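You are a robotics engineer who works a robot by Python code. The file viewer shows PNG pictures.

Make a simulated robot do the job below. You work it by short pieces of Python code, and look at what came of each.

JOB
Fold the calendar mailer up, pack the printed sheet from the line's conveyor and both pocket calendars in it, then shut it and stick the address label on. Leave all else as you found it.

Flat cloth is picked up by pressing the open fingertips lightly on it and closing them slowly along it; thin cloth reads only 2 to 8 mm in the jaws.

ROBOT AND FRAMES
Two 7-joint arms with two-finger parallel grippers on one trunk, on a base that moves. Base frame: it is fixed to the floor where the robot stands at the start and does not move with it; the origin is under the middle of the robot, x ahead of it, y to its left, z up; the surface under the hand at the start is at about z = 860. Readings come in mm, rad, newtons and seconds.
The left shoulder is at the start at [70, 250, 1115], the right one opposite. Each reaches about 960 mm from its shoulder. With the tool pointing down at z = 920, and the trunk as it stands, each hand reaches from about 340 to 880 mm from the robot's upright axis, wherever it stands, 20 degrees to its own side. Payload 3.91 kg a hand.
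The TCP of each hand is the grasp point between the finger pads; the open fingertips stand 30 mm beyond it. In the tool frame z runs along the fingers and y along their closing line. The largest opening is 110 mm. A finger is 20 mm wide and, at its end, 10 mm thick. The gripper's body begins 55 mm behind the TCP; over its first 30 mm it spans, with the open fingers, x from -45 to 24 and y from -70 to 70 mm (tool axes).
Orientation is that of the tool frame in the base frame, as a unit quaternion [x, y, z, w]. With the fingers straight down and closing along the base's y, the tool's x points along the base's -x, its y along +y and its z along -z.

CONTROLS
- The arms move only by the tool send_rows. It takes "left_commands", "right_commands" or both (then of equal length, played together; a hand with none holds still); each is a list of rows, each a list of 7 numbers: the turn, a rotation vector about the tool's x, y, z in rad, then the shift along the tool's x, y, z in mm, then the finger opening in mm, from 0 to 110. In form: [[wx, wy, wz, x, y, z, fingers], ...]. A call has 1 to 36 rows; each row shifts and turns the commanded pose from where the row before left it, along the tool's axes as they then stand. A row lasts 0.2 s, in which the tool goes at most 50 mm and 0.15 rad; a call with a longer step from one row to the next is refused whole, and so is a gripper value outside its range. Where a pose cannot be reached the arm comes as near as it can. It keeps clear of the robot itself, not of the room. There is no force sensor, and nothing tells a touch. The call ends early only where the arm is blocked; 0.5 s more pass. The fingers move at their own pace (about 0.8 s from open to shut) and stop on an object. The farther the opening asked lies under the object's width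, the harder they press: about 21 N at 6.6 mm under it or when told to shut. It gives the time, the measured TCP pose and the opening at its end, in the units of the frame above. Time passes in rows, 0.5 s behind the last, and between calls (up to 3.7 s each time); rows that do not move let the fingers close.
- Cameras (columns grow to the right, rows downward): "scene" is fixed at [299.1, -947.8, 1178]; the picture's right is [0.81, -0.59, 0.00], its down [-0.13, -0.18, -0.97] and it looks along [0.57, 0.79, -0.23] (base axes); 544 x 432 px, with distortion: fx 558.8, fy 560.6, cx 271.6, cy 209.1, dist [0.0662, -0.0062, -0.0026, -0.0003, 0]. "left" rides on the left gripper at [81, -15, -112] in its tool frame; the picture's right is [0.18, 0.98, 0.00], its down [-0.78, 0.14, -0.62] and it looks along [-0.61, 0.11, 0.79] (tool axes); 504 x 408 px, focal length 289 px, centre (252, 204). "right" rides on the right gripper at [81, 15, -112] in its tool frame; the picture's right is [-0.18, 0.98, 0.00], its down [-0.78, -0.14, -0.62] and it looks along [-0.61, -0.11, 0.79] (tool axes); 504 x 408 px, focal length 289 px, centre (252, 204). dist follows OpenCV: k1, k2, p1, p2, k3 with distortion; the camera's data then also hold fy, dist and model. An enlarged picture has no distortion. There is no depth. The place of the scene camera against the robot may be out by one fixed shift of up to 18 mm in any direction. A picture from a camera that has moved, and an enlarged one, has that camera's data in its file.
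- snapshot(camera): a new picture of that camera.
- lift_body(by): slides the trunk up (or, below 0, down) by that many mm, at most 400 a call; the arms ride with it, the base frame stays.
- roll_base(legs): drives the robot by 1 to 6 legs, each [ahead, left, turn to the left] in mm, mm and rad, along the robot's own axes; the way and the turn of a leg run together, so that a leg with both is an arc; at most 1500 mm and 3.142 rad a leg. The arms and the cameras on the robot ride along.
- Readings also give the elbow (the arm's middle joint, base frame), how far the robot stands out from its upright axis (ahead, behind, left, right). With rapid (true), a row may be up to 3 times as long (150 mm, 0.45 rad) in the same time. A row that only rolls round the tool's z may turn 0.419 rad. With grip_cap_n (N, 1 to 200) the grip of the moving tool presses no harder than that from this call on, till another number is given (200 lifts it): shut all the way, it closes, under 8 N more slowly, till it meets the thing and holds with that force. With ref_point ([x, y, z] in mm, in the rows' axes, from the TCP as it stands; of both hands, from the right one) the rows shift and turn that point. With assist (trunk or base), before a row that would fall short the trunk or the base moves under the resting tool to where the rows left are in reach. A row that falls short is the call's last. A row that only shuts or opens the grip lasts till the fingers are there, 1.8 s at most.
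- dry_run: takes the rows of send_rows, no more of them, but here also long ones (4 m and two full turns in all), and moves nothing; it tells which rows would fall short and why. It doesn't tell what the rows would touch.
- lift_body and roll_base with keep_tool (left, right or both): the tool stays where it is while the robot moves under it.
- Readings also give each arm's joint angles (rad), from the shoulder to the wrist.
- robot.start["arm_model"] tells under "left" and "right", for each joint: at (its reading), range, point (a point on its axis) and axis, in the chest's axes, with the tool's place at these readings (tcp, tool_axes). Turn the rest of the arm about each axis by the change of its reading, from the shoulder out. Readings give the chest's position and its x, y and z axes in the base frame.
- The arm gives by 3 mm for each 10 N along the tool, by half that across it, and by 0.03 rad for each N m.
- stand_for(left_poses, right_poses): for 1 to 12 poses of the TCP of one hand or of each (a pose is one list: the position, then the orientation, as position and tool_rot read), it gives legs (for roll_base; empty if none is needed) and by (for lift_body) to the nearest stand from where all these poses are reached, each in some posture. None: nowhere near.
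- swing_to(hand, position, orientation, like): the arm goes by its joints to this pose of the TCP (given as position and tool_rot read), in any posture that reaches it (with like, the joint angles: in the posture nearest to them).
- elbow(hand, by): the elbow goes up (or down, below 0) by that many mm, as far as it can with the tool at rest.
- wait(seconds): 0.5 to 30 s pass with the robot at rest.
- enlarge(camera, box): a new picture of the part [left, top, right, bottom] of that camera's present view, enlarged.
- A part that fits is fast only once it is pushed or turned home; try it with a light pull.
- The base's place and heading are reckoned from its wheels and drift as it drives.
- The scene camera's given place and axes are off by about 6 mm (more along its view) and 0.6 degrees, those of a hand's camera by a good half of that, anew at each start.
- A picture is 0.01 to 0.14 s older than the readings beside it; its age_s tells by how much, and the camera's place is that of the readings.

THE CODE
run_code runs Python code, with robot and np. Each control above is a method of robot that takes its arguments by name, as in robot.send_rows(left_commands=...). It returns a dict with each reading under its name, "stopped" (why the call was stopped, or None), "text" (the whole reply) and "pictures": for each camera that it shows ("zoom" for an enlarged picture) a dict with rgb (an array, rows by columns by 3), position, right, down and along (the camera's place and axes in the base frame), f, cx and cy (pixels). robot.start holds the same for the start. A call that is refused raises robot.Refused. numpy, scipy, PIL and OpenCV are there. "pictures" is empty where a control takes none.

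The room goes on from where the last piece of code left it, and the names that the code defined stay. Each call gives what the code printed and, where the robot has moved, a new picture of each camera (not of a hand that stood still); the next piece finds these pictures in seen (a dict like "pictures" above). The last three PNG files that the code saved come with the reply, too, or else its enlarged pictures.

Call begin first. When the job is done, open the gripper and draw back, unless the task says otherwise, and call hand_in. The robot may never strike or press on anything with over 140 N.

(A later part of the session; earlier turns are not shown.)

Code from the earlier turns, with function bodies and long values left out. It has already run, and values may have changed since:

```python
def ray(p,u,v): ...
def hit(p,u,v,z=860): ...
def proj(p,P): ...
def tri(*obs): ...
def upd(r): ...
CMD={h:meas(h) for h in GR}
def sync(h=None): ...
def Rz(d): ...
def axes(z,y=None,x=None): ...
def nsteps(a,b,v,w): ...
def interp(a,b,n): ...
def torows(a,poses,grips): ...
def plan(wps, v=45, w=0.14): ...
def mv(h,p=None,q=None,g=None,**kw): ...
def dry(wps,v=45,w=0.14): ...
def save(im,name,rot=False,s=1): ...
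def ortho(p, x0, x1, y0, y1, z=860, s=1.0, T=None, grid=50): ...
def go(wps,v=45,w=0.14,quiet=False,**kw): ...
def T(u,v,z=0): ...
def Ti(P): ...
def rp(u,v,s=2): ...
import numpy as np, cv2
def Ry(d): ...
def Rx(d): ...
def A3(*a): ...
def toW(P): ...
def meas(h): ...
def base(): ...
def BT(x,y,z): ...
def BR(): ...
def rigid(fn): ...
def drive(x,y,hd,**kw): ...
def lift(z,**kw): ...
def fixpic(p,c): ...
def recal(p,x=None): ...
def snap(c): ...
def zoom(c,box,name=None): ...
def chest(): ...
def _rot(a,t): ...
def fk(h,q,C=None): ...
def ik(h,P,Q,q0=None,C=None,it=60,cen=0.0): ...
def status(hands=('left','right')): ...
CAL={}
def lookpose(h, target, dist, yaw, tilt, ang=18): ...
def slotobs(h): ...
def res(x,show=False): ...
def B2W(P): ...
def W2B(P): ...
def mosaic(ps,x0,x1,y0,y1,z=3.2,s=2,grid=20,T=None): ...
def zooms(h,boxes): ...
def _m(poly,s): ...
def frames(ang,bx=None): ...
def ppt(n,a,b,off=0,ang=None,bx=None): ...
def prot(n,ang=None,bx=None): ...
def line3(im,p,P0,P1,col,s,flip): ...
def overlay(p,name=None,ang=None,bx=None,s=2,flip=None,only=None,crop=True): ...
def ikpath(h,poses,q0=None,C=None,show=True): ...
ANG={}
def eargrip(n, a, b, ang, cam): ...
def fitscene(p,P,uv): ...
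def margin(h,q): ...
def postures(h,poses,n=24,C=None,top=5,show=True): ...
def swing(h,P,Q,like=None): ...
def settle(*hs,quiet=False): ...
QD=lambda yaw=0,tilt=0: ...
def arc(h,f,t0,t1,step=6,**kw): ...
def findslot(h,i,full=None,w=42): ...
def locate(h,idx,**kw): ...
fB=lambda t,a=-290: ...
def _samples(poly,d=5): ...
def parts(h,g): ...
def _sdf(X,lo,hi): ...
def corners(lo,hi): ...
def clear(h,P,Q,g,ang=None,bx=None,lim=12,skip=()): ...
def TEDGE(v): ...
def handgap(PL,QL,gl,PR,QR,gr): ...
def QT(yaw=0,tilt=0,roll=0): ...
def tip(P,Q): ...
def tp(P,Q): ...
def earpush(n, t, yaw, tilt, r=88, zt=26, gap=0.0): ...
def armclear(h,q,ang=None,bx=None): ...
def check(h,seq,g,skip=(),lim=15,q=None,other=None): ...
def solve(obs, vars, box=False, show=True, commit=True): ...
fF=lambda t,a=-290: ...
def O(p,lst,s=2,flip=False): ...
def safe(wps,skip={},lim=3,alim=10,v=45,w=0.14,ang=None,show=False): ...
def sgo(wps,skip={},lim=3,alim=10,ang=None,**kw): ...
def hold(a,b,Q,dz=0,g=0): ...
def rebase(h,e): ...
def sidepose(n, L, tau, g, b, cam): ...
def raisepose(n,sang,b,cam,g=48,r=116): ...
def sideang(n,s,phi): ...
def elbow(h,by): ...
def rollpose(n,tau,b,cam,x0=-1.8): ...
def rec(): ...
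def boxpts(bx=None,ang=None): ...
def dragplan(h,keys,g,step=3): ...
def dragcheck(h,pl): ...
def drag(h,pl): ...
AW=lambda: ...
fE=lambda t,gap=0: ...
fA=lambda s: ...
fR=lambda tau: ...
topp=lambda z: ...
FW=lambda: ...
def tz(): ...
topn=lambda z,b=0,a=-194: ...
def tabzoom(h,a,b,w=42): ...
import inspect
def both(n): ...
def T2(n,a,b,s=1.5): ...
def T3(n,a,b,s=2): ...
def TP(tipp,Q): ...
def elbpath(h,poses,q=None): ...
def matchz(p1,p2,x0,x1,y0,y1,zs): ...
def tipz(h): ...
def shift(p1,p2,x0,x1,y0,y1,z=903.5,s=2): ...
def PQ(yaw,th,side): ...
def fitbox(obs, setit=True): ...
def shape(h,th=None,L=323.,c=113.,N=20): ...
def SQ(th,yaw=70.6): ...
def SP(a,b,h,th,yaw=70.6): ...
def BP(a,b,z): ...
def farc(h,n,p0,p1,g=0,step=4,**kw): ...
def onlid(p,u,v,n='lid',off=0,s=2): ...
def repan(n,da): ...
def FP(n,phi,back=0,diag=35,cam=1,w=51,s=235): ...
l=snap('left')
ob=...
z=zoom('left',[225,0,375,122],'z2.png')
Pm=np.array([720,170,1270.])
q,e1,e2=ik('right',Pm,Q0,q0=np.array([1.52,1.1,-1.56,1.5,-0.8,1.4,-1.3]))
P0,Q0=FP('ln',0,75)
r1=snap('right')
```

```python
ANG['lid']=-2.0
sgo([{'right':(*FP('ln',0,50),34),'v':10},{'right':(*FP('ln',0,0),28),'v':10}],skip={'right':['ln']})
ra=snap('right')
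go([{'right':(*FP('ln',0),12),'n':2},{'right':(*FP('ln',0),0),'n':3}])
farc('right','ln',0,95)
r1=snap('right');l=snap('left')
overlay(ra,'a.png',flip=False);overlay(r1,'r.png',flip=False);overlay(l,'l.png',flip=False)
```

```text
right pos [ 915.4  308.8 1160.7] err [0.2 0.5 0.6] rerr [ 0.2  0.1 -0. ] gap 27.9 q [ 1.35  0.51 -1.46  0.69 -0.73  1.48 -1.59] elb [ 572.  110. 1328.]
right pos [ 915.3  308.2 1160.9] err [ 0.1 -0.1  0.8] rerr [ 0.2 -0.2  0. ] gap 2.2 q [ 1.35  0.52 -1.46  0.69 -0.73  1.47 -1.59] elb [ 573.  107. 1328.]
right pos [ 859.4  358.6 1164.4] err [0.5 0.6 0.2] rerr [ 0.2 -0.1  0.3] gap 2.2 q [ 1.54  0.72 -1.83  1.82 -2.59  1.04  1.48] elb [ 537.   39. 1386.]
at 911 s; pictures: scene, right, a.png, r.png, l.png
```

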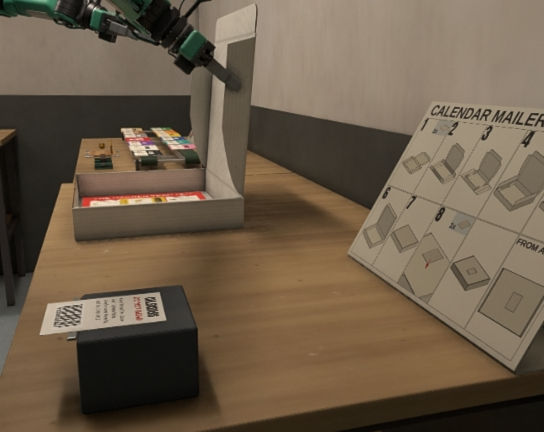

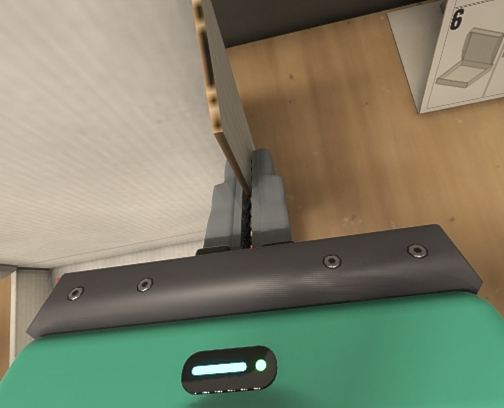

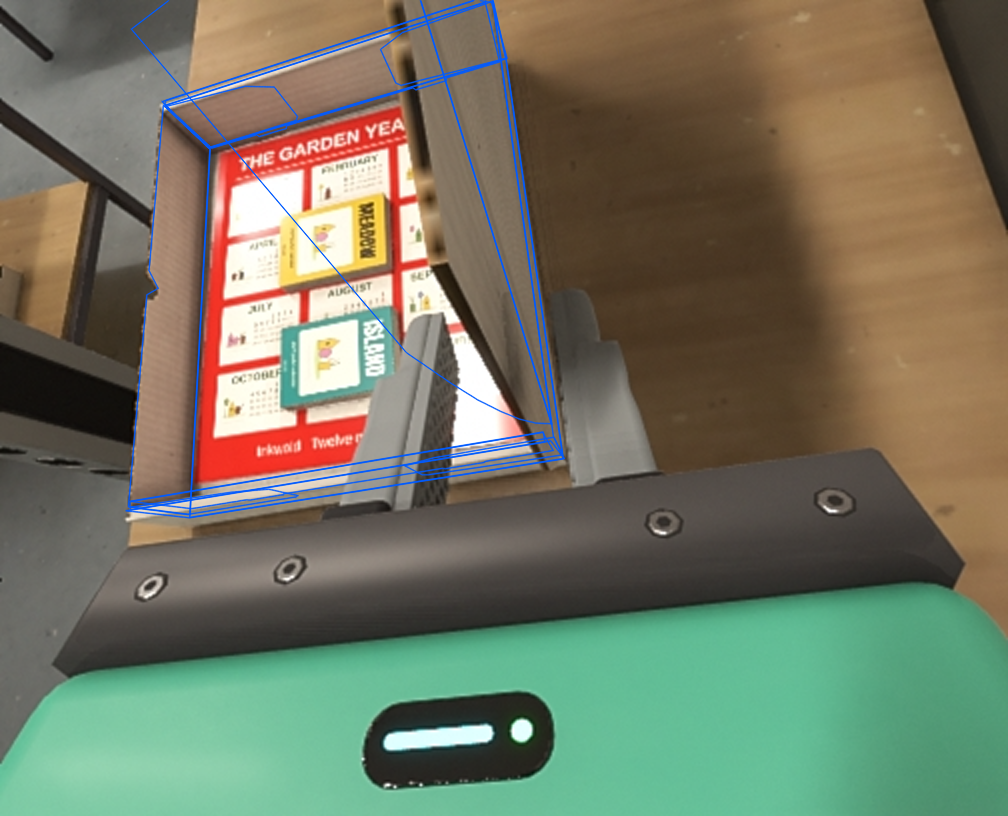

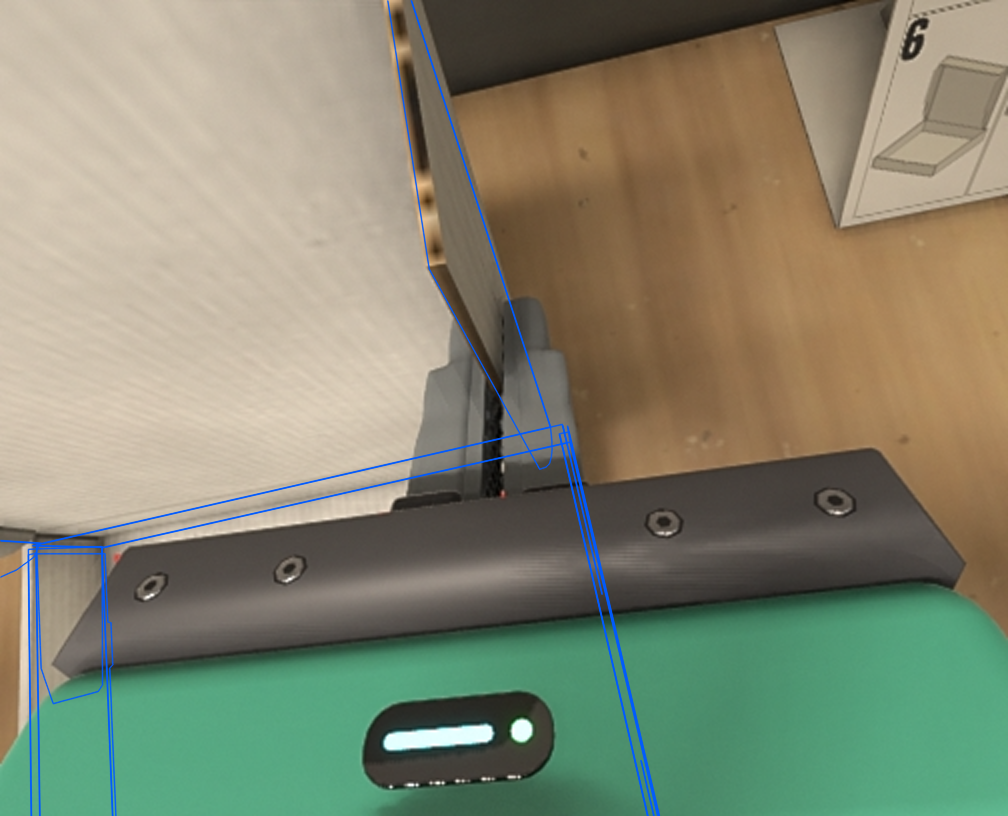

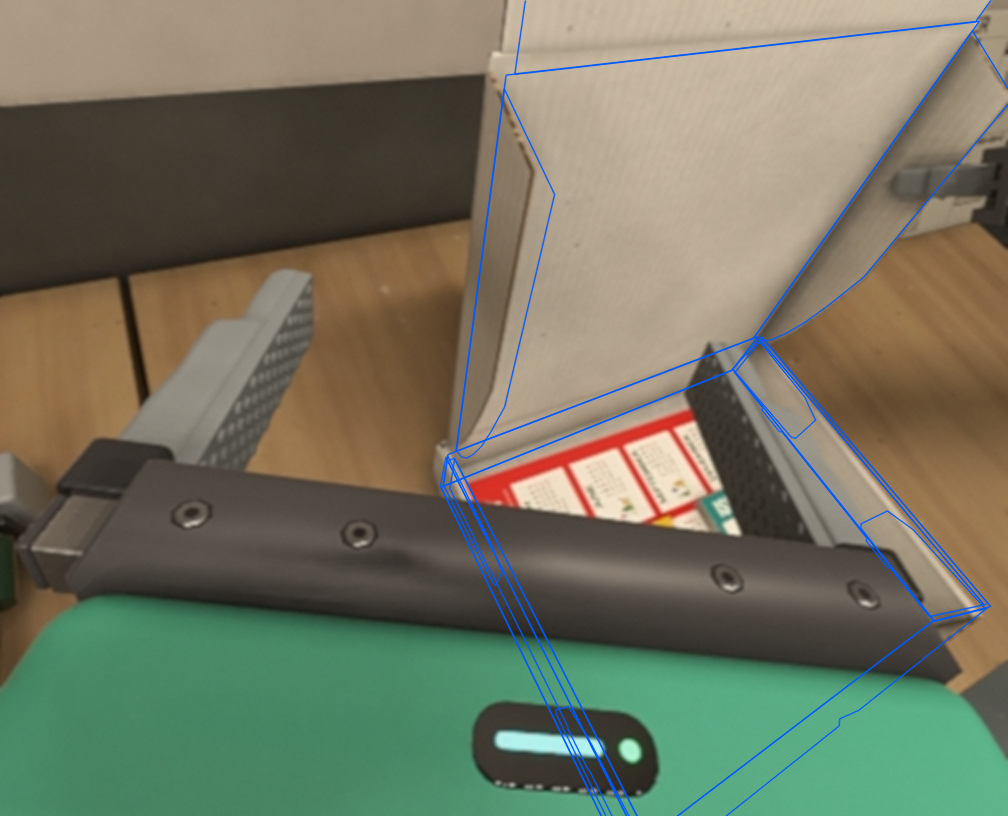

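```python
elbpath('right',[FP('ln',120),FP('ln',138)])
farc('right','ln',95,138)
r0=snap('right');l0=snap('left')
farc('right','ln',138,92)
go([{'right':(*FP('ln',92),26),'n':3},{'right':(*FP('ln',92,65),30),'v':12}])
P,Qq=FP('ln',92,65,diag=45)
go([{'right':(P+[-20,0,70],Qq,110),'v':20}])
l=snap('left');r1=snap('right')
save(np.hstack([l0['rgb'],r0['rgb']]),'a.png');overlay(l,'l.png',flip=False);overlay(r1,'r.png',flip=False)
```

```text
[ 863.  380. 1164.] [ 1.5   0.5  -1.78  1.69 -2.56  1.48  1.75] e 0.0 0.003 elb [ 583.  115. 1372.] wr [ 730.  444. 1283.]
[ 872.  393. 1163.] [ 1.47  0.35 -1.75  1.49 -2.49  1.72  1.9 ] e 0.2 0.022 elb [ 605.  174. 1361.] wr [ 765.  498. 1280.]
right pos [ 871.4  392.9 1164.7] err [-0.5 -0.1  1.9] rerr [-0.   0.1  0.7] gap 2.2 q [ 1.51  0.35 -1.78  1.52 -2.45  1.7   1.92] elb [ 602.  171. 1370.]
right pos [ 859.7  356.  1165.2] err [0.7 0.7 1. ] rerr [ 0.2 -0.1 -0. ] gap 2.2 q [ 1.57  0.73 -1.86  1.83 -2.58  0.98  1.46] elb [ 535.   37. 1397.]
right pos [ 811.3  352.5 1207.7] err [2.2 0.7 2. ] rerr [ 0.1  0.1 -0. ] gap 29.5 q [ 1.66  0.81 -1.86  2.01 -2.52  1.09  1.47] elb [ 509.   13. 1415.]
right pos [ 797.9  350.9 1283.8] err [ 0.9 -1.5  0.1] rerr [ 0.  -0.2 -0. ] gap 110.0 q [ 1.83  0.81 -1.8   1.99 -2.1   1.18  1.26] elb [ 506.   16. 1469.]
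at 921 s; pictures: scene, right, a.png, l.png, r.png
```

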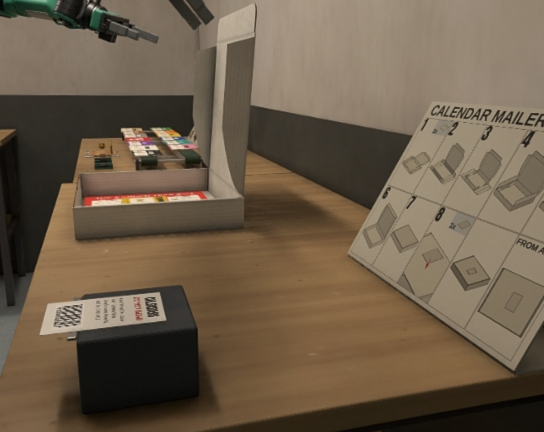

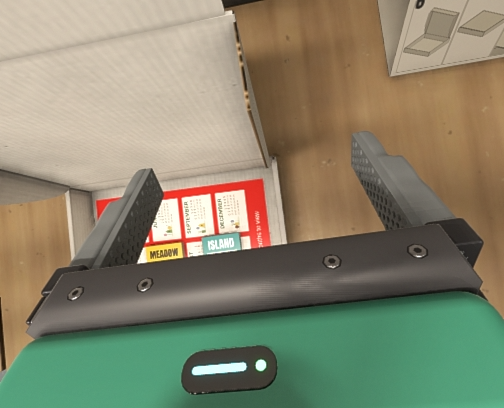

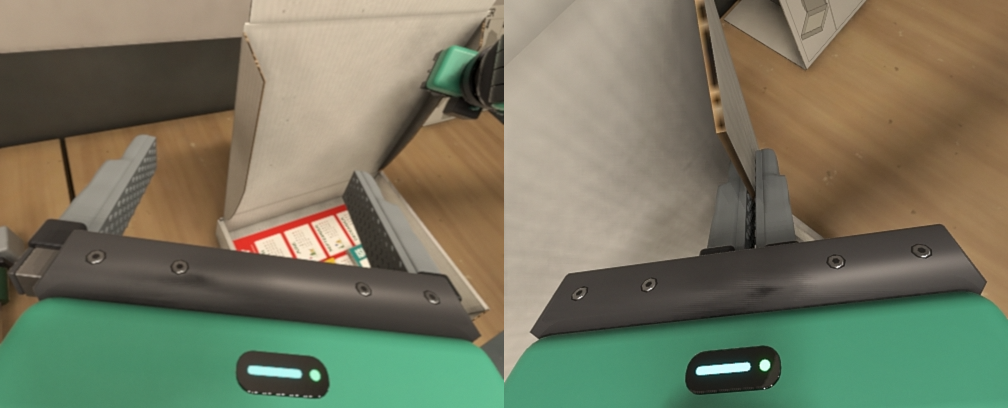

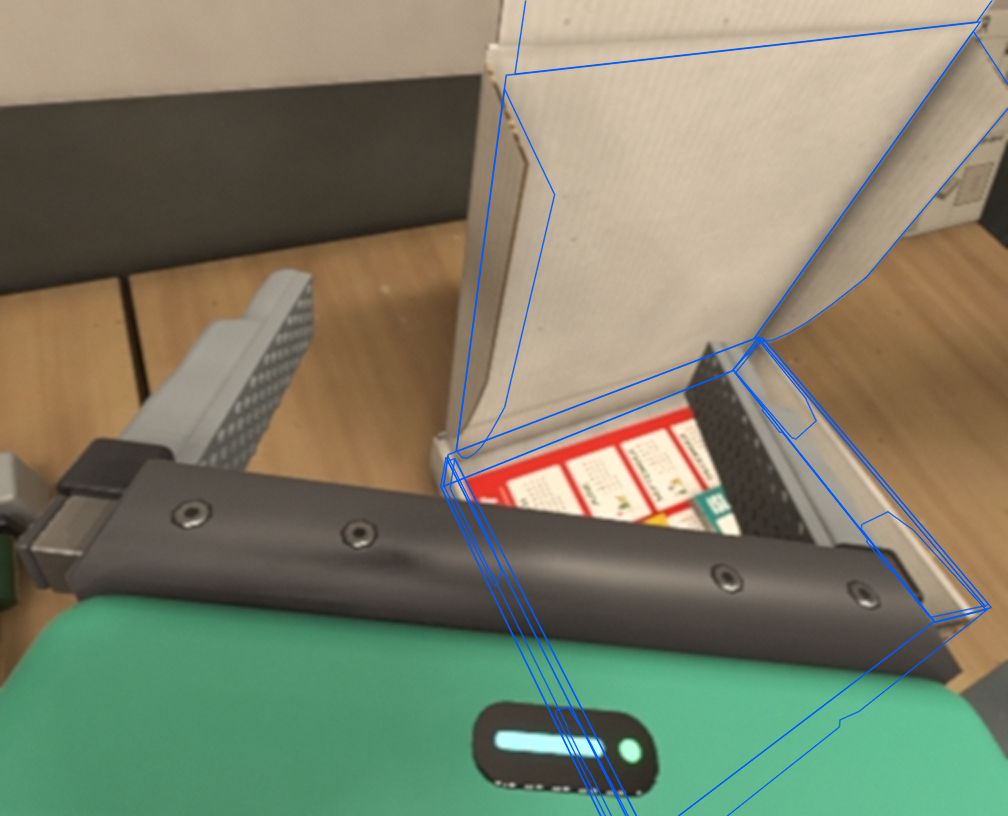

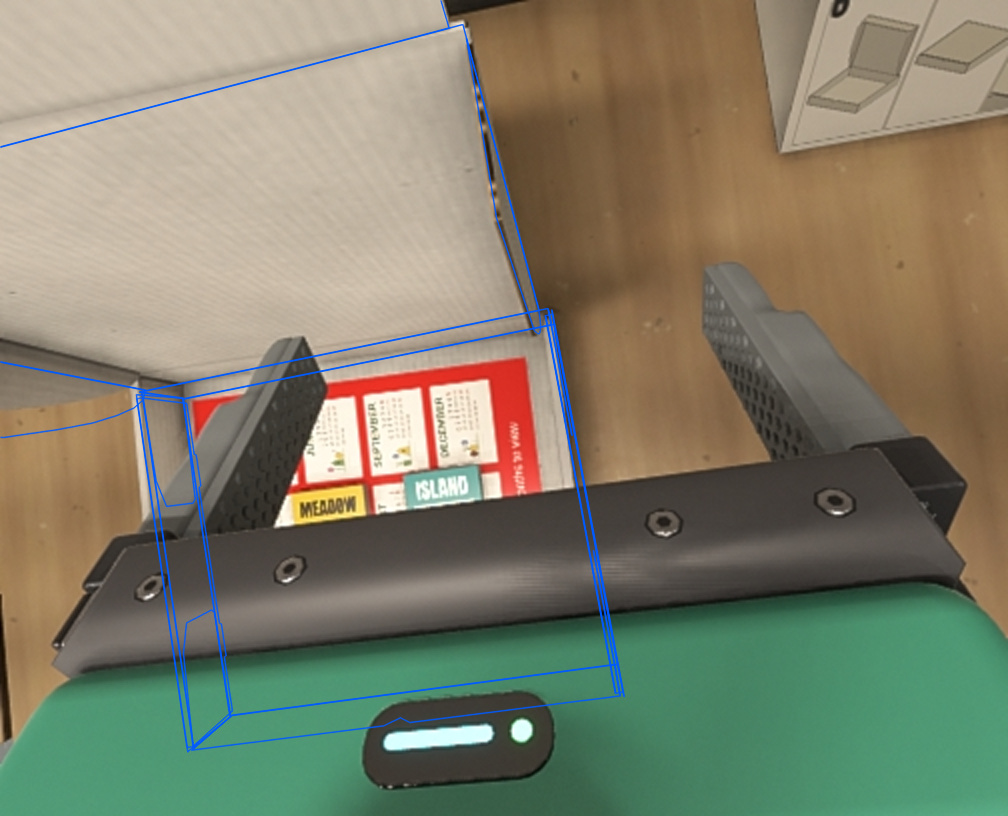

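```python
ob=O(l,[('lf',242,-528,526,160),('lid',189.6,-555,489,45),('sn',-263,166,976,621),('sf',263,-166,436,438)])+O(r1,[('ln',-242,-528,498,212),('lid',-189.6,-555,469,21),('sn',-263,-166,552,312),('sf',263,-166,133,381)])
solve(ob,['lid','lf','ln'],box=True)
z=zoom('right',[180,0,320,114]);overlay(z,'z3.png',flip=False)
def KP(phi,back=0,diag=30,cam=1,w=50,a=-60,lid=None):
    an=dict(ANG);an['tuck']=phi
    if lid is not None: an['lid']=lid
    R=prot('tuck',an);d=np.radians(diag)
    z=R.apply([np.sin(d),np.cos(d),0]);x=R.apply([np.cos(d),-np.sin(d),0])*cam
    return ppt('tuck',a,-553-w,0,an)-back*z,axes(z,x=x)
for dg in (30,45):
  for cam in (1,-1):
    print(dg,cam,np.round(KP(0,diag=dg,cam=cam)[1].apply([1,0,0]),2))
    postures('right',[KP(0,60,diag=dg,cam=cam)]+[KP(p,diag=dg,cam=cam) for p in (0,30,60,90,116)]+[KP(70,60,diag=dg,cam=cam)],top=2)
```

```text
{'lid': -2.7, 'lf': 88.4, 'ln': 88.2} [710.2 536.8 860.3] 93.01 res [1.7 2.3 4.4 2.6 1.  1.4 1.8 4.9]
30 1 [0.   0.87 0.5 ]
0.26 elbz 1069 [ 1.54  0.2  -1.01  0.74  1.65 -1.74  2.13] [ 0.96  0.66 -0.89  1.97  0.66 -0.9   2.34]
0.24 elbz 1071 [ 1.86  0.23 -1.97  0.74  2.53 -1.45  1.96] [ 1.15  0.75 -1.15  1.97  0.64 -0.79  2.54]
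30 -1 [-0.   -0.87 -0.5 ]
0.36 elbz 1074 [ 1.63  0.24 -1.29  0.74  1.9  -1.64 -1.03] [ 1.36  0.79 -1.41  1.97  0.59 -0.69 -0.41]
0.33 elbz 1142 [ 1.87  0.23 -1.98  0.74  2.53 -1.45 -1.18] [ 1.5   0.8  -1.58  1.97  0.54 -0.64 -0.26]
45 1 [0.03 0.71 0.7 ]
0.52 elbz 1156 [ 1.58  0.35 -1.33  0.81  2.16 -1.49  2.05] [ 1.21  0.83 -1.24  1.85  1.17 -0.43  2.09]
0.32 elbz 1173 [ 1.41  0.26 -0.81  0.81  1.7  -1.68  2.12] [ 0.82  0.62 -0.67  1.85  1.13 -0.79  1.81]
45 -1 [-0.03 -0.71 -0.7 ]
0.52 elbz 1151 [ 1.59  0.35 -1.36  0.81  2.18 -1.48 -1.1 ] [ 1.34  0.85 -1.42  1.85  1.14 -0.34 -0.95]
0.35 elbz 1167 [ 1.66  0.36 -1.53  0.81 -0.81  1.43  2.  ] [ 1.    0.75 -0.95  1.85 -1.97  0.6   1.95]
at 921 s; pictures: z3.png
```

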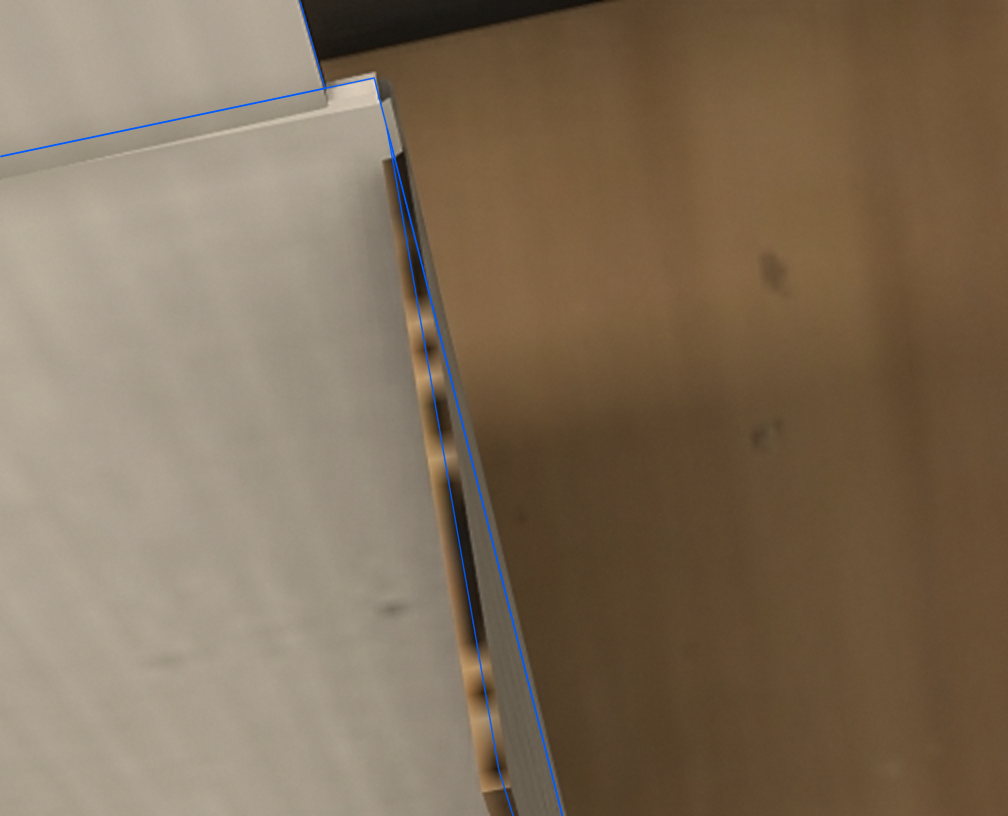

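```python
_KP=KP
def KP(phi,back=0,lid=None): return _KP(phi,back,diag=35,cam=1,w=53,a=-50,lid=lid)
postures('right',[KP(0,60)]+[KP(p) for p in (0,30,60,90,116)]+[KP(70,60)],top=4)
P0,Q0=KP(0,60);print(P0)
Pm=np.array([730,380,1380.])
q,e1,e2=ik('right',Pm,Q0,q0=np.array([1.7,0.7,-1.5,1.5,2.1,-1.4,2.1]));print(q,e1,e2)
qq=elbpath('right',[(Pm,Q0),KP(0,60)]+[KP(p) for p in (0,30,60,90,116)]+[KP(70,60)],q=q)
for p in (0,60,116):
    ANG['tuck']=p;check('right',[KP(p)],3,skip=['tuck'],q=q)
ANG['tuck']=0
```

```text
0.41 elbz 1086 [ 1.62  0.26 -1.29  0.76  1.97 -1.6   2.11] [ 1.08  0.73 -1.06  1.94  0.76 -0.73  2.38]
0.31 elbz 1085 [ 1.84  0.26 -1.92  0.76  2.55 -1.41  1.96] [ 1.19  0.77 -1.2   1.94  0.73 -0.67  2.49]
0.1 elbz 1087 [ 1.47  0.18 -0.81  0.76 -1.61  1.77 -1.  ] [ 0.67  0.35 -0.44  1.94 -2.41  1.12 -1.27]
0.07 elbz 1087 [ 1.75  0.27 -1.67  0.76 -0.82  1.48 -1.11] [ 0.68  0.35 -0.44  1.94 -2.41  1.11 -1.26]
[ 922.016  463.407 1350.126]
[ 1.759  0.831 -1.482  1.677  2.198 -1.382  2.425] 0.04131722671447034 0.01335935367328659
[ 730.  380. 1380.] [ 1.76  0.83 -1.48  1.68  2.2  -1.38  2.43] e 0.0 0.0 elb [ 503.    8. 1454.] wr [ 750.  272. 1535.]
[ 922.  463. 1350.] [ 1.69  0.28 -1.51  0.76  2.17 -1.52  2.07] e 0.3 0.009 elb [ 610.  200. 1449.] wr [ 942.  355. 1505.]
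[ 916.  498. 1301.] [ 1.63  0.26 -1.53  0.82  2.15 -1.42  2.1 ] e 0.1 0.002 elb [ 614.  208. 1425.] wr [ 936.  389. 1456.]
[ 889.  496. 1297.] [ 1.65  0.52 -1.6   1.4   1.82 -0.88  2.2 ] e 0.0 0.0 elb [ 580.  110. 1429.] wr [ 829.  384. 1438.]
[ 868.  495. 1279.] [ 1.62  0.65 -1.71  1.72  0.96 -0.48  2.69] e 0.0 0.001 elb [ 555.   65. 1412.] wr [ 746.  379. 1369.]
[ 858.  495. 1253.] [ 1.12  0.66 -1.32  1.8  -0.09 -0.44  2.94] e 0.0 0.001 elb [ 520.   59. 1261.] wr [ 709.  377. 1268.]
[ 861.  495. 1230.] [ 0.55  0.35 -0.66  1.64 -0.99  0.02  2.97] e 0.0 0.001 elb [ 434.  162. 1083.] wr [ 722.  378. 1175.]
[ 820.  458. 1292.] [ 1.5   0.81 -1.59  1.94  0.6  -0.52  2.82] e 0.0 0.004 elb [ 513.   14. 1378.] wr [ 686.  342. 1359.]
[ -33. -201.  416.] {} arm (102, 'tuck') [ 1.62  0.26 -1.5   0.82  2.12 -1.44  2.1 ]  
[ -33. -175.  405.] {} arm (106, 'tuck') [ 1.5   0.65 -1.56  1.72  0.98 -0.56  2.57]  
[ -33. -172.  378.] {'tip-:lid': 14.3} arm (94, 'ln') [ 0.55  0.36 -0.66  1.64 -0.68  0.01  2.67]
at 921 s; pictures: none, as the robot has not moved
```

```python
for dg in (0,15):
  for cam in (1,-1):
    f=lambda p,bk=0:_KP(p,bk,diag=dg,cam=cam,w=53,a=-70)
    print(dg,cam)
    postures('right',[f(0,50)]+[f(p) for p in (0,30,60,90,116)]+[f(70,50)],top=2)
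```

```text
0 1
0.04 elbz 1037 [ 1.64 -0.03 -1.05  0.52  1.19 -1.96  2.04] [ 0.68  0.07 -0.55  1.97 -0.14 -1.53  2.08]
0 -1
0.24 elbz 1306 [ 1.82 -0.01 -1.79  0.52  1.93 -1.76 -1.1 ] [ 1.56  0.54 -1.63  1.97  0.41 -1.37 -0.03]
0.03 elbz 1211 [ 1.63 -0.04 -1.    0.52  1.13 -1.98 -1.11] [ 1.24  0.51 -1.26  1.97  0.27 -1.47 -0.32]
15 1
0.15 elbz 1042 [ 1.6   0.11 -1.07  0.65  1.47 -1.85  2.11] [ 0.89  0.48 -0.8   2.    0.35 -1.25  2.4 ]
0.12 elbz 1041 [ 1.92  0.1  -2.12  0.65  2.46 -1.54  1.98] [ 0.88  0.48 -0.8   2.    0.35 -1.26  2.39]
15 -1
0.42 elbz 1279 [ 1.91  0.1  -2.1   0.65  2.44 -1.54 -1.15] [ 1.6   0.69 -1.69  2.    0.43 -0.99 -0.05]
0.32 elbz 1235 [ 1.76  0.14 -1.59  0.65  1.95 -1.68 -1.06] [ 1.45  0.69 -1.51  2.    0.43 -1.04 -0.18]
at 921 s; pictures: none, as the robot has not moved
```

```python
def KP(phi,back=0,lid=None): return _KP(phi,back,diag=15,cam=-1,w=53,a=-70,lid=lid)
P0,Q0=KP(0,55);print(P0)
Pm=np.array([700,380,1350.])
q,e1,e2=ik('right',Pm,Q0,q0=np.array([1.9,0.6,-1.9,1.5,2.2,-1.5,-0.9]));print(q,e1,e2)
qq=elbpath('right',[(Pm,Q0),KP(0,55)]+[KP(p) for p in (0,30,60,90,116)]+[KP(70,60)],q=q)
go([{'right':((680,330,1310),CMD['right'][1],40),'left':((690,830,1300),QT(-25,75),110)}])
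swing('right',Pm,Q0,like=q)
```

```text
[ 922.377  463.606 1354.085]
[ 2.06   0.74  -1.876  1.779  2.16  -1.382 -0.656] 0.18633158234855013 0.016046836762086143
[ 700.  380. 1350.] [ 2.06  0.74 -1.88  1.78  2.16 -1.38 -0.66] e 0.0 0.0 elb [ 498.   34. 1539.] wr [ 720.  332. 1533.]
[ 922.  464. 1354.] [ 1.84  0.13 -1.85  0.64  2.2  -1.62 -1.1 ] e 0.2 0.007 elb [ 608.  258. 1502.] wr [ 942.  415. 1537.]
[ 917.  478. 1301.] [ 1.79  0.15 -1.86  0.74  2.18 -1.51 -1.06] e 0.1 0.003 elb [ 613.  249. 1481.] wr [ 936.  429. 1484.]
[ 890.  476. 1297.] [ 1.95  0.4  -2.    1.41  1.8  -0.89 -0.71] e 0.1 0.01 elb [ 574.  150. 1530.] wr [ 816.  423. 1463.]
[ 869.  475. 1279.] [ 1.97  0.49 -2.14  1.78  0.73 -0.68  0.13] e 0.0 0.004 elb [ 560.  118. 1531.] wr [ 722.  418. 1385.]
[ 859.  475. 1253.] [ 1.66  0.56 -2.03  1.87 -0.21 -1.01  0.46] e 0.0 0.0 elb [ 572.   94. 1421.] wr [ 679.  416. 1271.]
[ 862.  475. 1230.] [ 1.45  0.5  -2.04  1.69 -0.83 -1.24  0.63] e 0.0 0.0 elb [ 579.  114. 1346.] wr [ 693.  417. 1165.]
[ 812.  457. 1296.] [ 1.89  0.64 -2.02  2.03  0.41 -0.9   0.23] e 0.2 0.034 elb [ 541.   65. 1494.] wr [ 649.  399. 1375.]
left pos [ 691.6  832.  1299.5] err [ 1.6  2.  -0.5] rerr [0.1 0.2 0.1] gap 109.8 q [ 1.23  1.47 -1.38  2.37 -2.84  0.49  1.23] elb [ 277. 1182. 1384.]
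right pos [ 680.6  330.6 1311. ] err [0.6 0.6 1. ] rerr [-0.2 -0.   0.2] gap 40.0 q [ 1.93  0.98 -1.77  2.34 -2.06  1.32  1.37] elb [ 448.  -34. 1476.]
right pos [ 699.8  379.3 1351. ] err [-0.2 -0.7  1. ] rerr [-0.1 -0.1  0.1] gap 40.0 q [ 2.1   0.74 -1.92  1.79  2.18 -1.36 -0.66] elb [ 492.   34. 1548.]
at 929 s; pictures: scene, right, left
```

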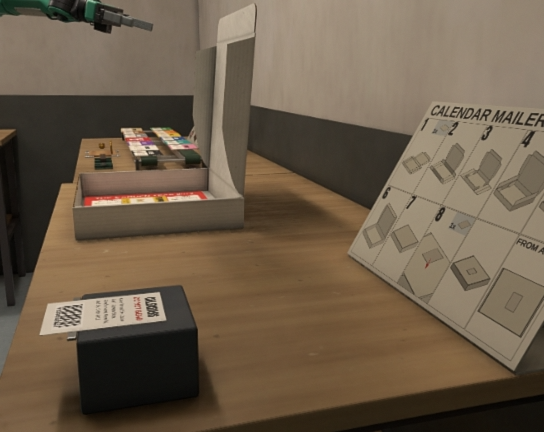

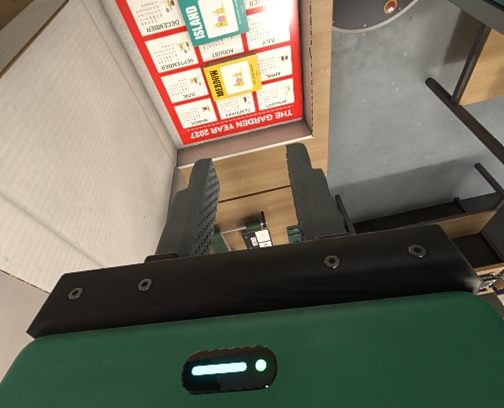

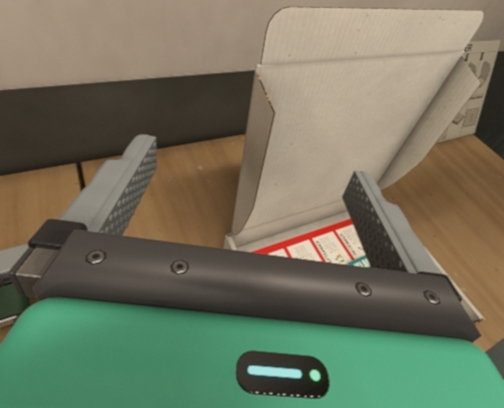

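```python
P0,Q0=KP(0,58)
sgo([{'right':(P0+[-80,0,8],Q0,44),'v':30},{'right':(P0,Q0,44),'v':15}])
r1=snap('right');l=snap('left');overlay(r1,'r.png',flip=False);overlay(l,'l.png',flip=False)
```

```text
right pos [ 921.4  462.7 1358. ] err [-1.3 -0.1  1. ] rerr [-0.   0.   0.1] gap 43.9 q [ 1.87  0.15 -1.86  0.68  2.22 -1.61 -1.09] elb [ 604.  249. 1508.]
at 932 s; pictures: scene, right, r.png, l.png
```

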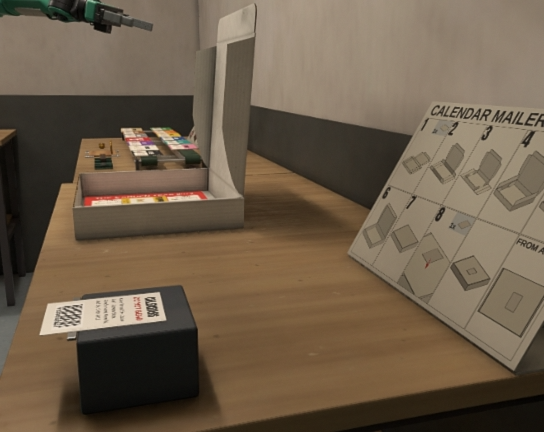

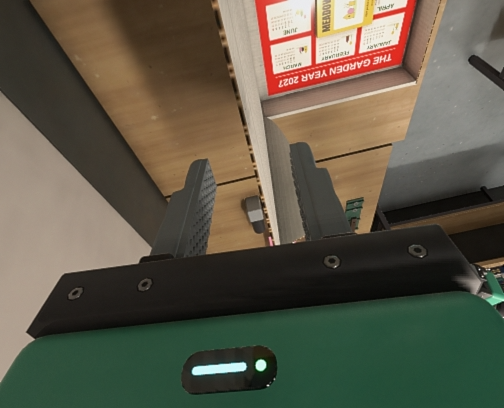

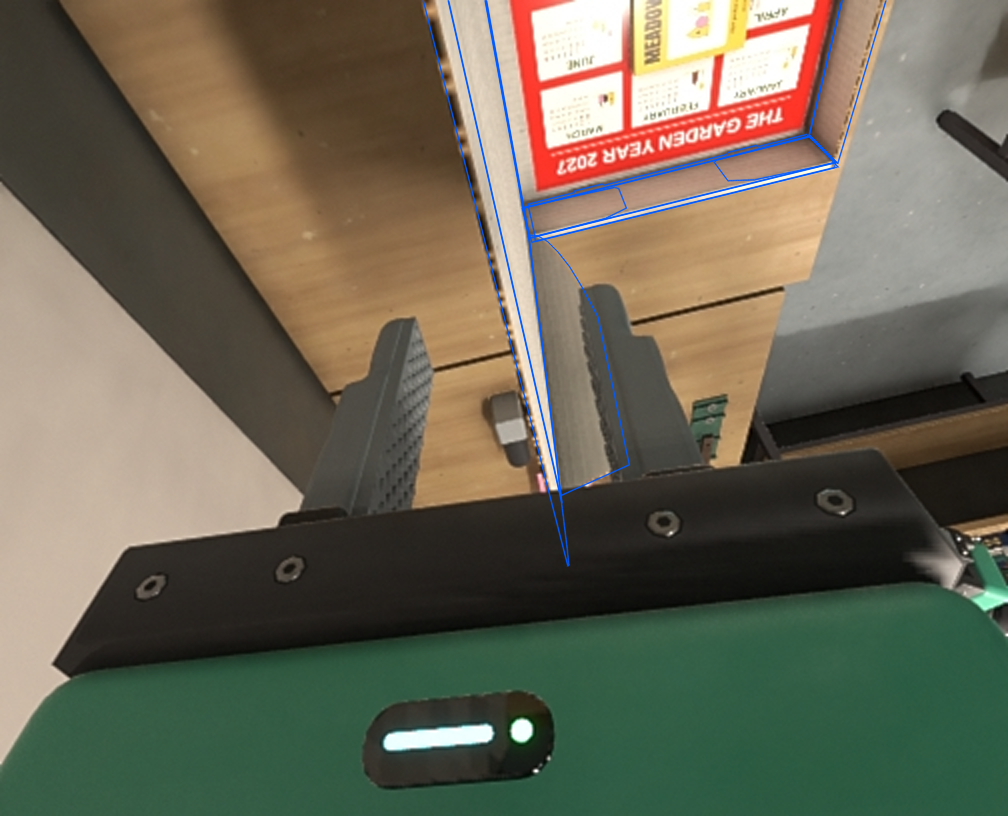

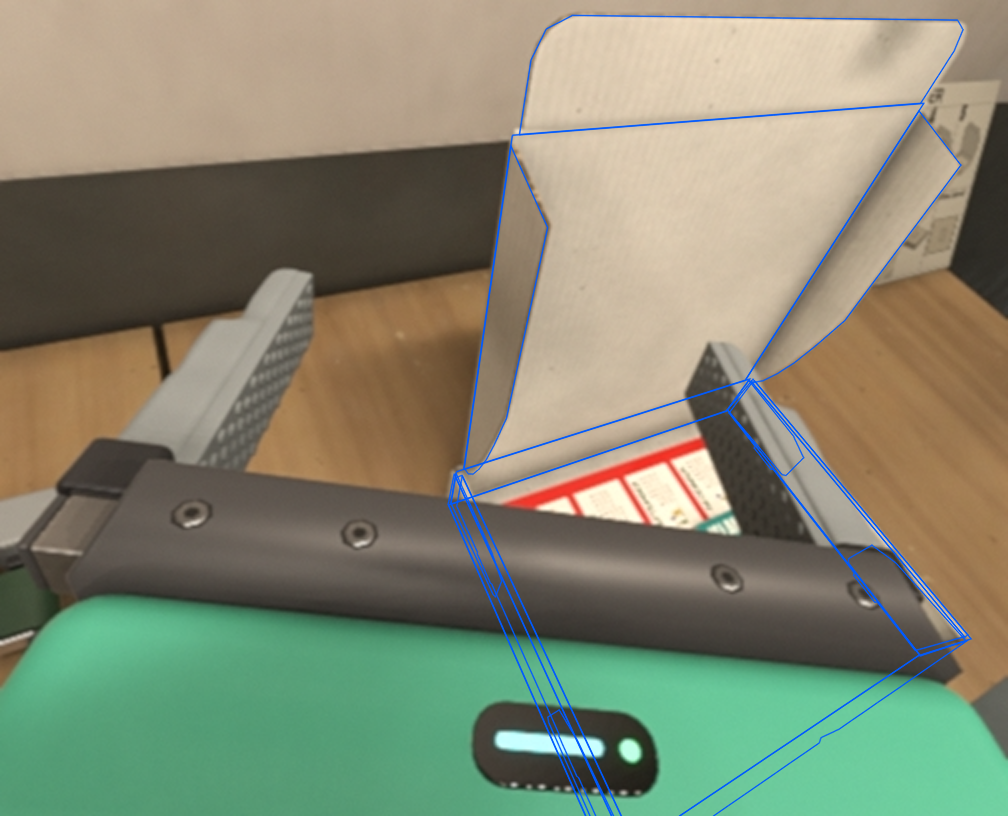

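```python
def karc(p0,p1,g=0,step=4):
    N=max(1,int(np.ceil(abs(p1-p0)/step)))
    go([{'right':(*KP(p),g),'n':1} for p in np.linspace(p0,p1,N+1)[1:]])
    ANG['tuck']=p1
sgo([{'right':(*KP(0),30),'v':10}],skip={'right':['tuck']})
go([{'right':(*KP(0),12),'n':2},{'right':(*KP(0),0),'n':3}])
karc(0,60)
sa=snap('scene');la=snap('left')
karc(60,116)
sb=snap('scene');lb=snap('left')
karc(116,72)
go([{'right':(*KP(72),26),'n':3},{'right':(*KP(72,60),34),'v':12}])
r1=snap('right');l=snap('left');overlay(r1,'r.png',flip=False);overlay(l,'l.png',flip=False)
save(np.vstack([np.hstack([sa['rgb'][:408,:504],sb['rgb'][:408,:504]]),np.hstack([la['rgb'],lb['rgb']])]),'a.png')
```

```text
right pos [ 917.1  477.8 1301.4] err [0.4 0.2 0.2] rerr [-0.   0.   0.1] gap 30.3 q [ 1.81  0.17 -1.88  0.78  2.2  -1.5  -1.05] elb [ 611.  245. 1483.]
right pos [ 917.   477.3 1301.6] err [ 0.4 -0.2  0.4] rerr [-0.   0.1 -0.1] gap 2.7 q [ 1.81  0.17 -1.88  0.77  2.2  -1.5  -1.05] elb [ 611.  245. 1483.]
right pos [ 867.8  475.2 1280.6] err [-0.8  0.1  1.5] rerr [-0.2  0.8 -0.2] gap 2.7 q [ 1.96  0.51 -2.1   1.8   0.76 -0.72  0.08] elb [ 560.  110. 1526.]
right pos [ 860.4  475.3 1230.6] err [-1.8  0.6  0.9] rerr [-0.1  0.7  0.2] gap 2.7 q [ 1.44  0.52 -2.02  1.72 -0.83 -1.23  0.61] elb [ 577.  109. 1344.]
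right pos [ 862.   475.9 1270.8] err [-1.2  1.2  1.4] rerr [-0.1 -0.2  0. ] gap 2.7 q [ 1.8   0.56 -2.    1.87  0.31 -0.85  0.25] elb [ 563.   93. 1472.]
right pos [ 809.3  456.4 1293.6] err [-1.5 -0.   1.2] rerr [-0.1  0.3  0.1] gap 34.5 q [ 1.88  0.65 -2.02  2.05  0.36 -0.93  0.25] elb [ 540.   63. 1489.]
at 948 s; pictures: scene, right, r.png, l.png, a.png
```

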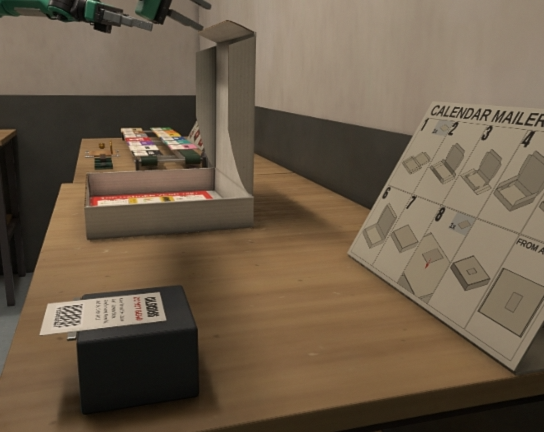

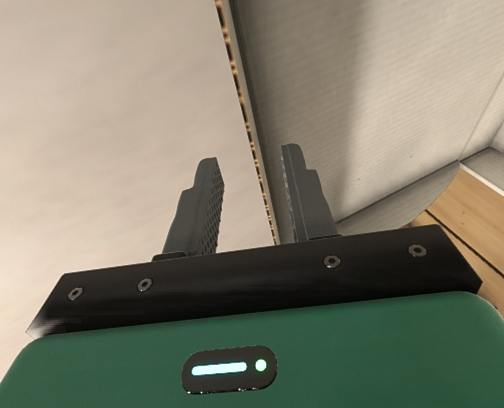

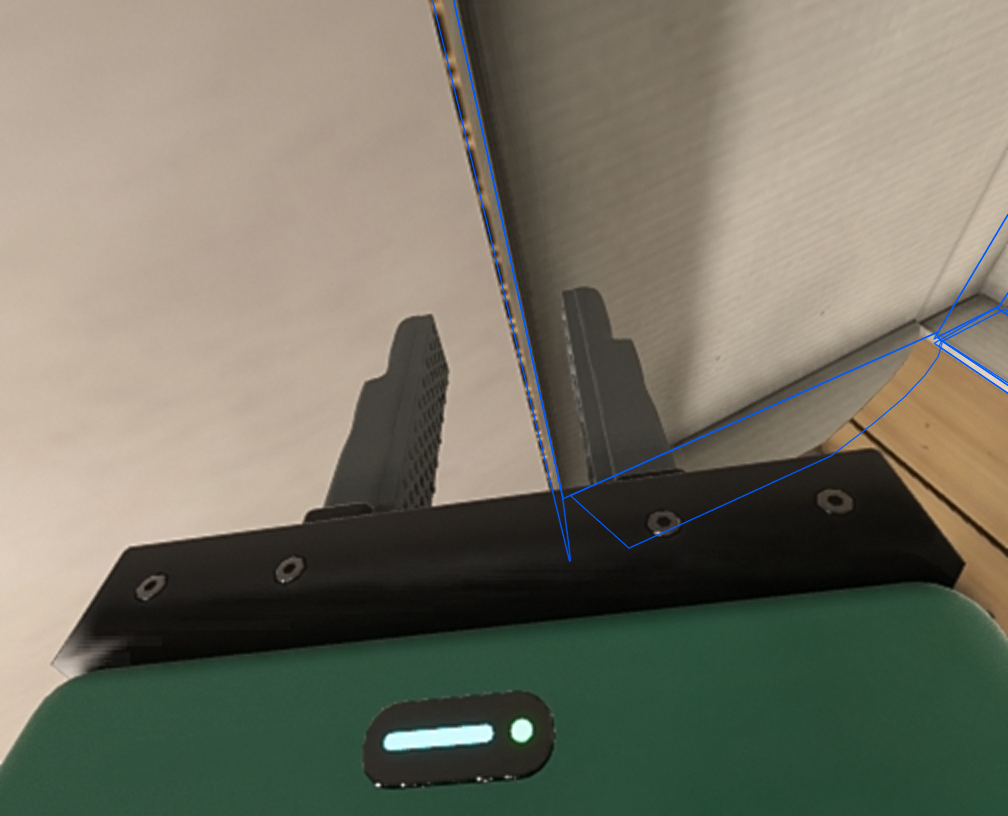

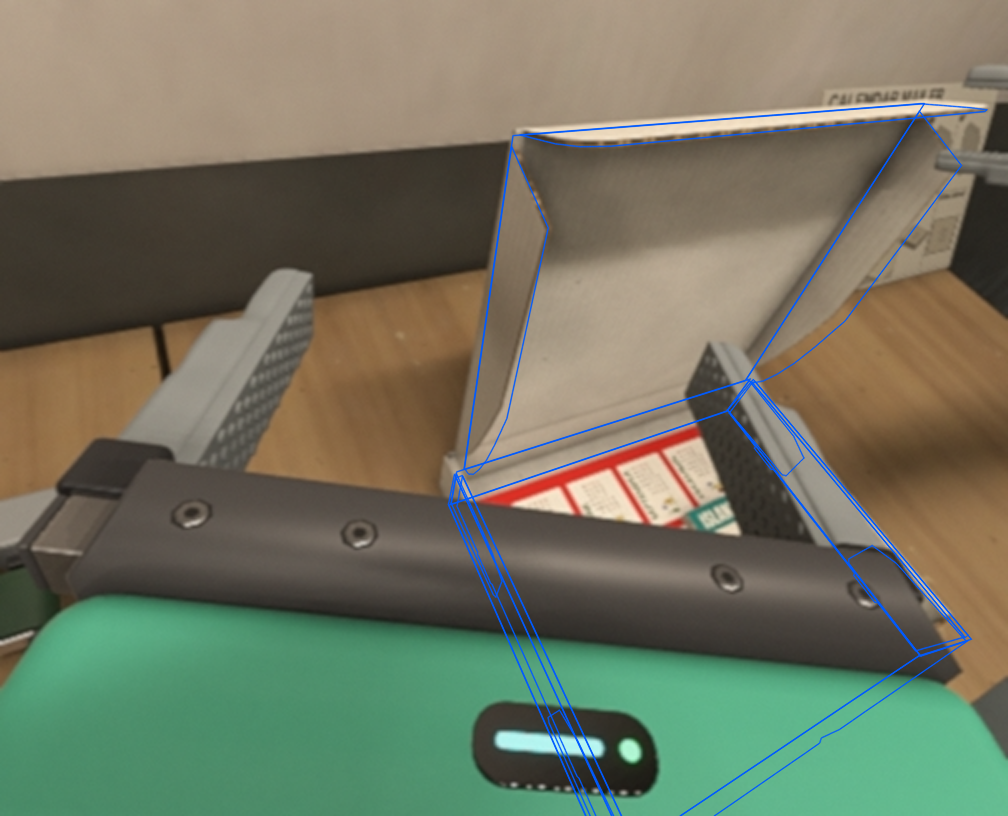

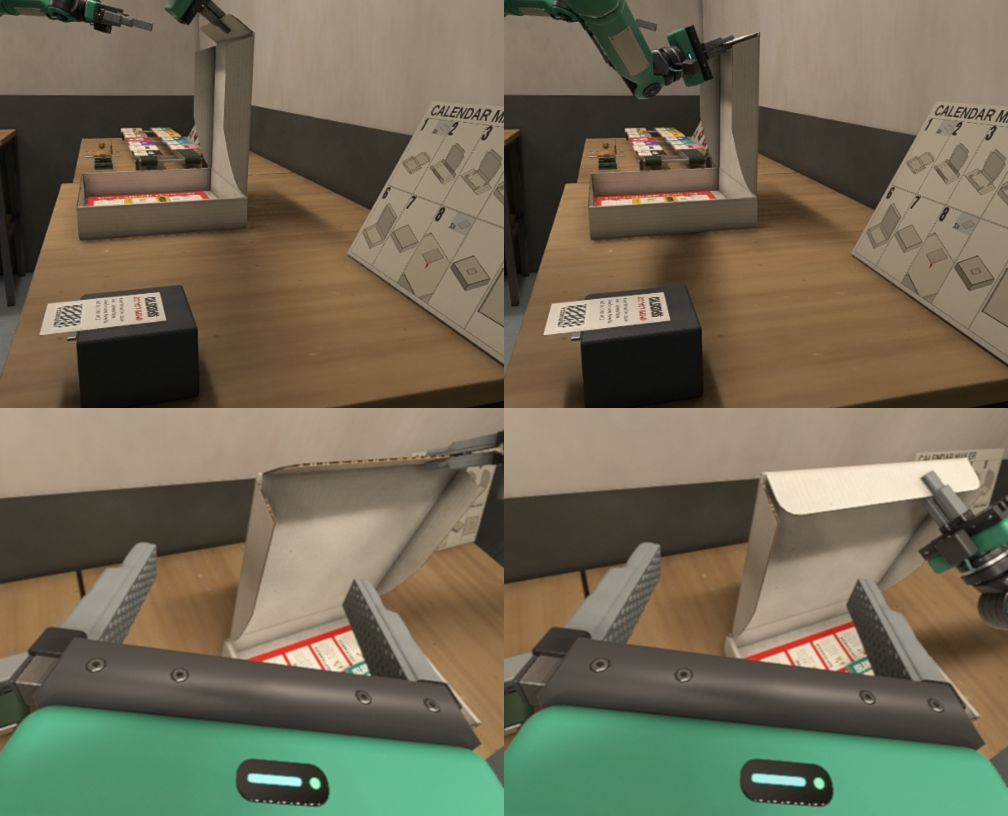

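```python
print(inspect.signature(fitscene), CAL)
P,Qq=KP(72,60)
go([{'right':(P+[-90,-100,0],Qq,110),'v':25}])
elbpath('right',[((690,300,1250),QT(25,62))])
go([{'right':((700,300,1250),QT(25,65),110),'left':((700,800,1250),QT(-18,65),110)}])
l=snap('left');r1=snap('right');s=snap('scene')
save(l,'l.png',s=2);save(r1,'r.png',s=2);zs_=zoom('scene',[60,0,280,255]);save(zs_,'s.png',s=2)
```

```text
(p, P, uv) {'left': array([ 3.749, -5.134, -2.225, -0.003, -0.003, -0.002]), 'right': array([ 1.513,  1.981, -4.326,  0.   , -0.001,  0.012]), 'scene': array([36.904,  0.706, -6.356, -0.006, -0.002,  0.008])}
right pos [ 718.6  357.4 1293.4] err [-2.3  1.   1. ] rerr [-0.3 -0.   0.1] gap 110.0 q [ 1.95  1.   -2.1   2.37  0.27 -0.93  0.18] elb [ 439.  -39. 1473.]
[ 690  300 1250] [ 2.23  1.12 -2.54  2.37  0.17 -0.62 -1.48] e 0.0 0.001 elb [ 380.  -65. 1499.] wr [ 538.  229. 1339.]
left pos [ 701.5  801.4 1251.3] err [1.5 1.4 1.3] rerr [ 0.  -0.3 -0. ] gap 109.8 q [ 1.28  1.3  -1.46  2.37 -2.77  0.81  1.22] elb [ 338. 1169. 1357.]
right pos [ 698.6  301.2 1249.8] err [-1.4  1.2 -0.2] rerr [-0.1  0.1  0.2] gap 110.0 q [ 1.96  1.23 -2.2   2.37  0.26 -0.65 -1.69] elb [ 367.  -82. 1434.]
at 954 s; pictures: scene, right, left, l.png, r.png, s.png
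```

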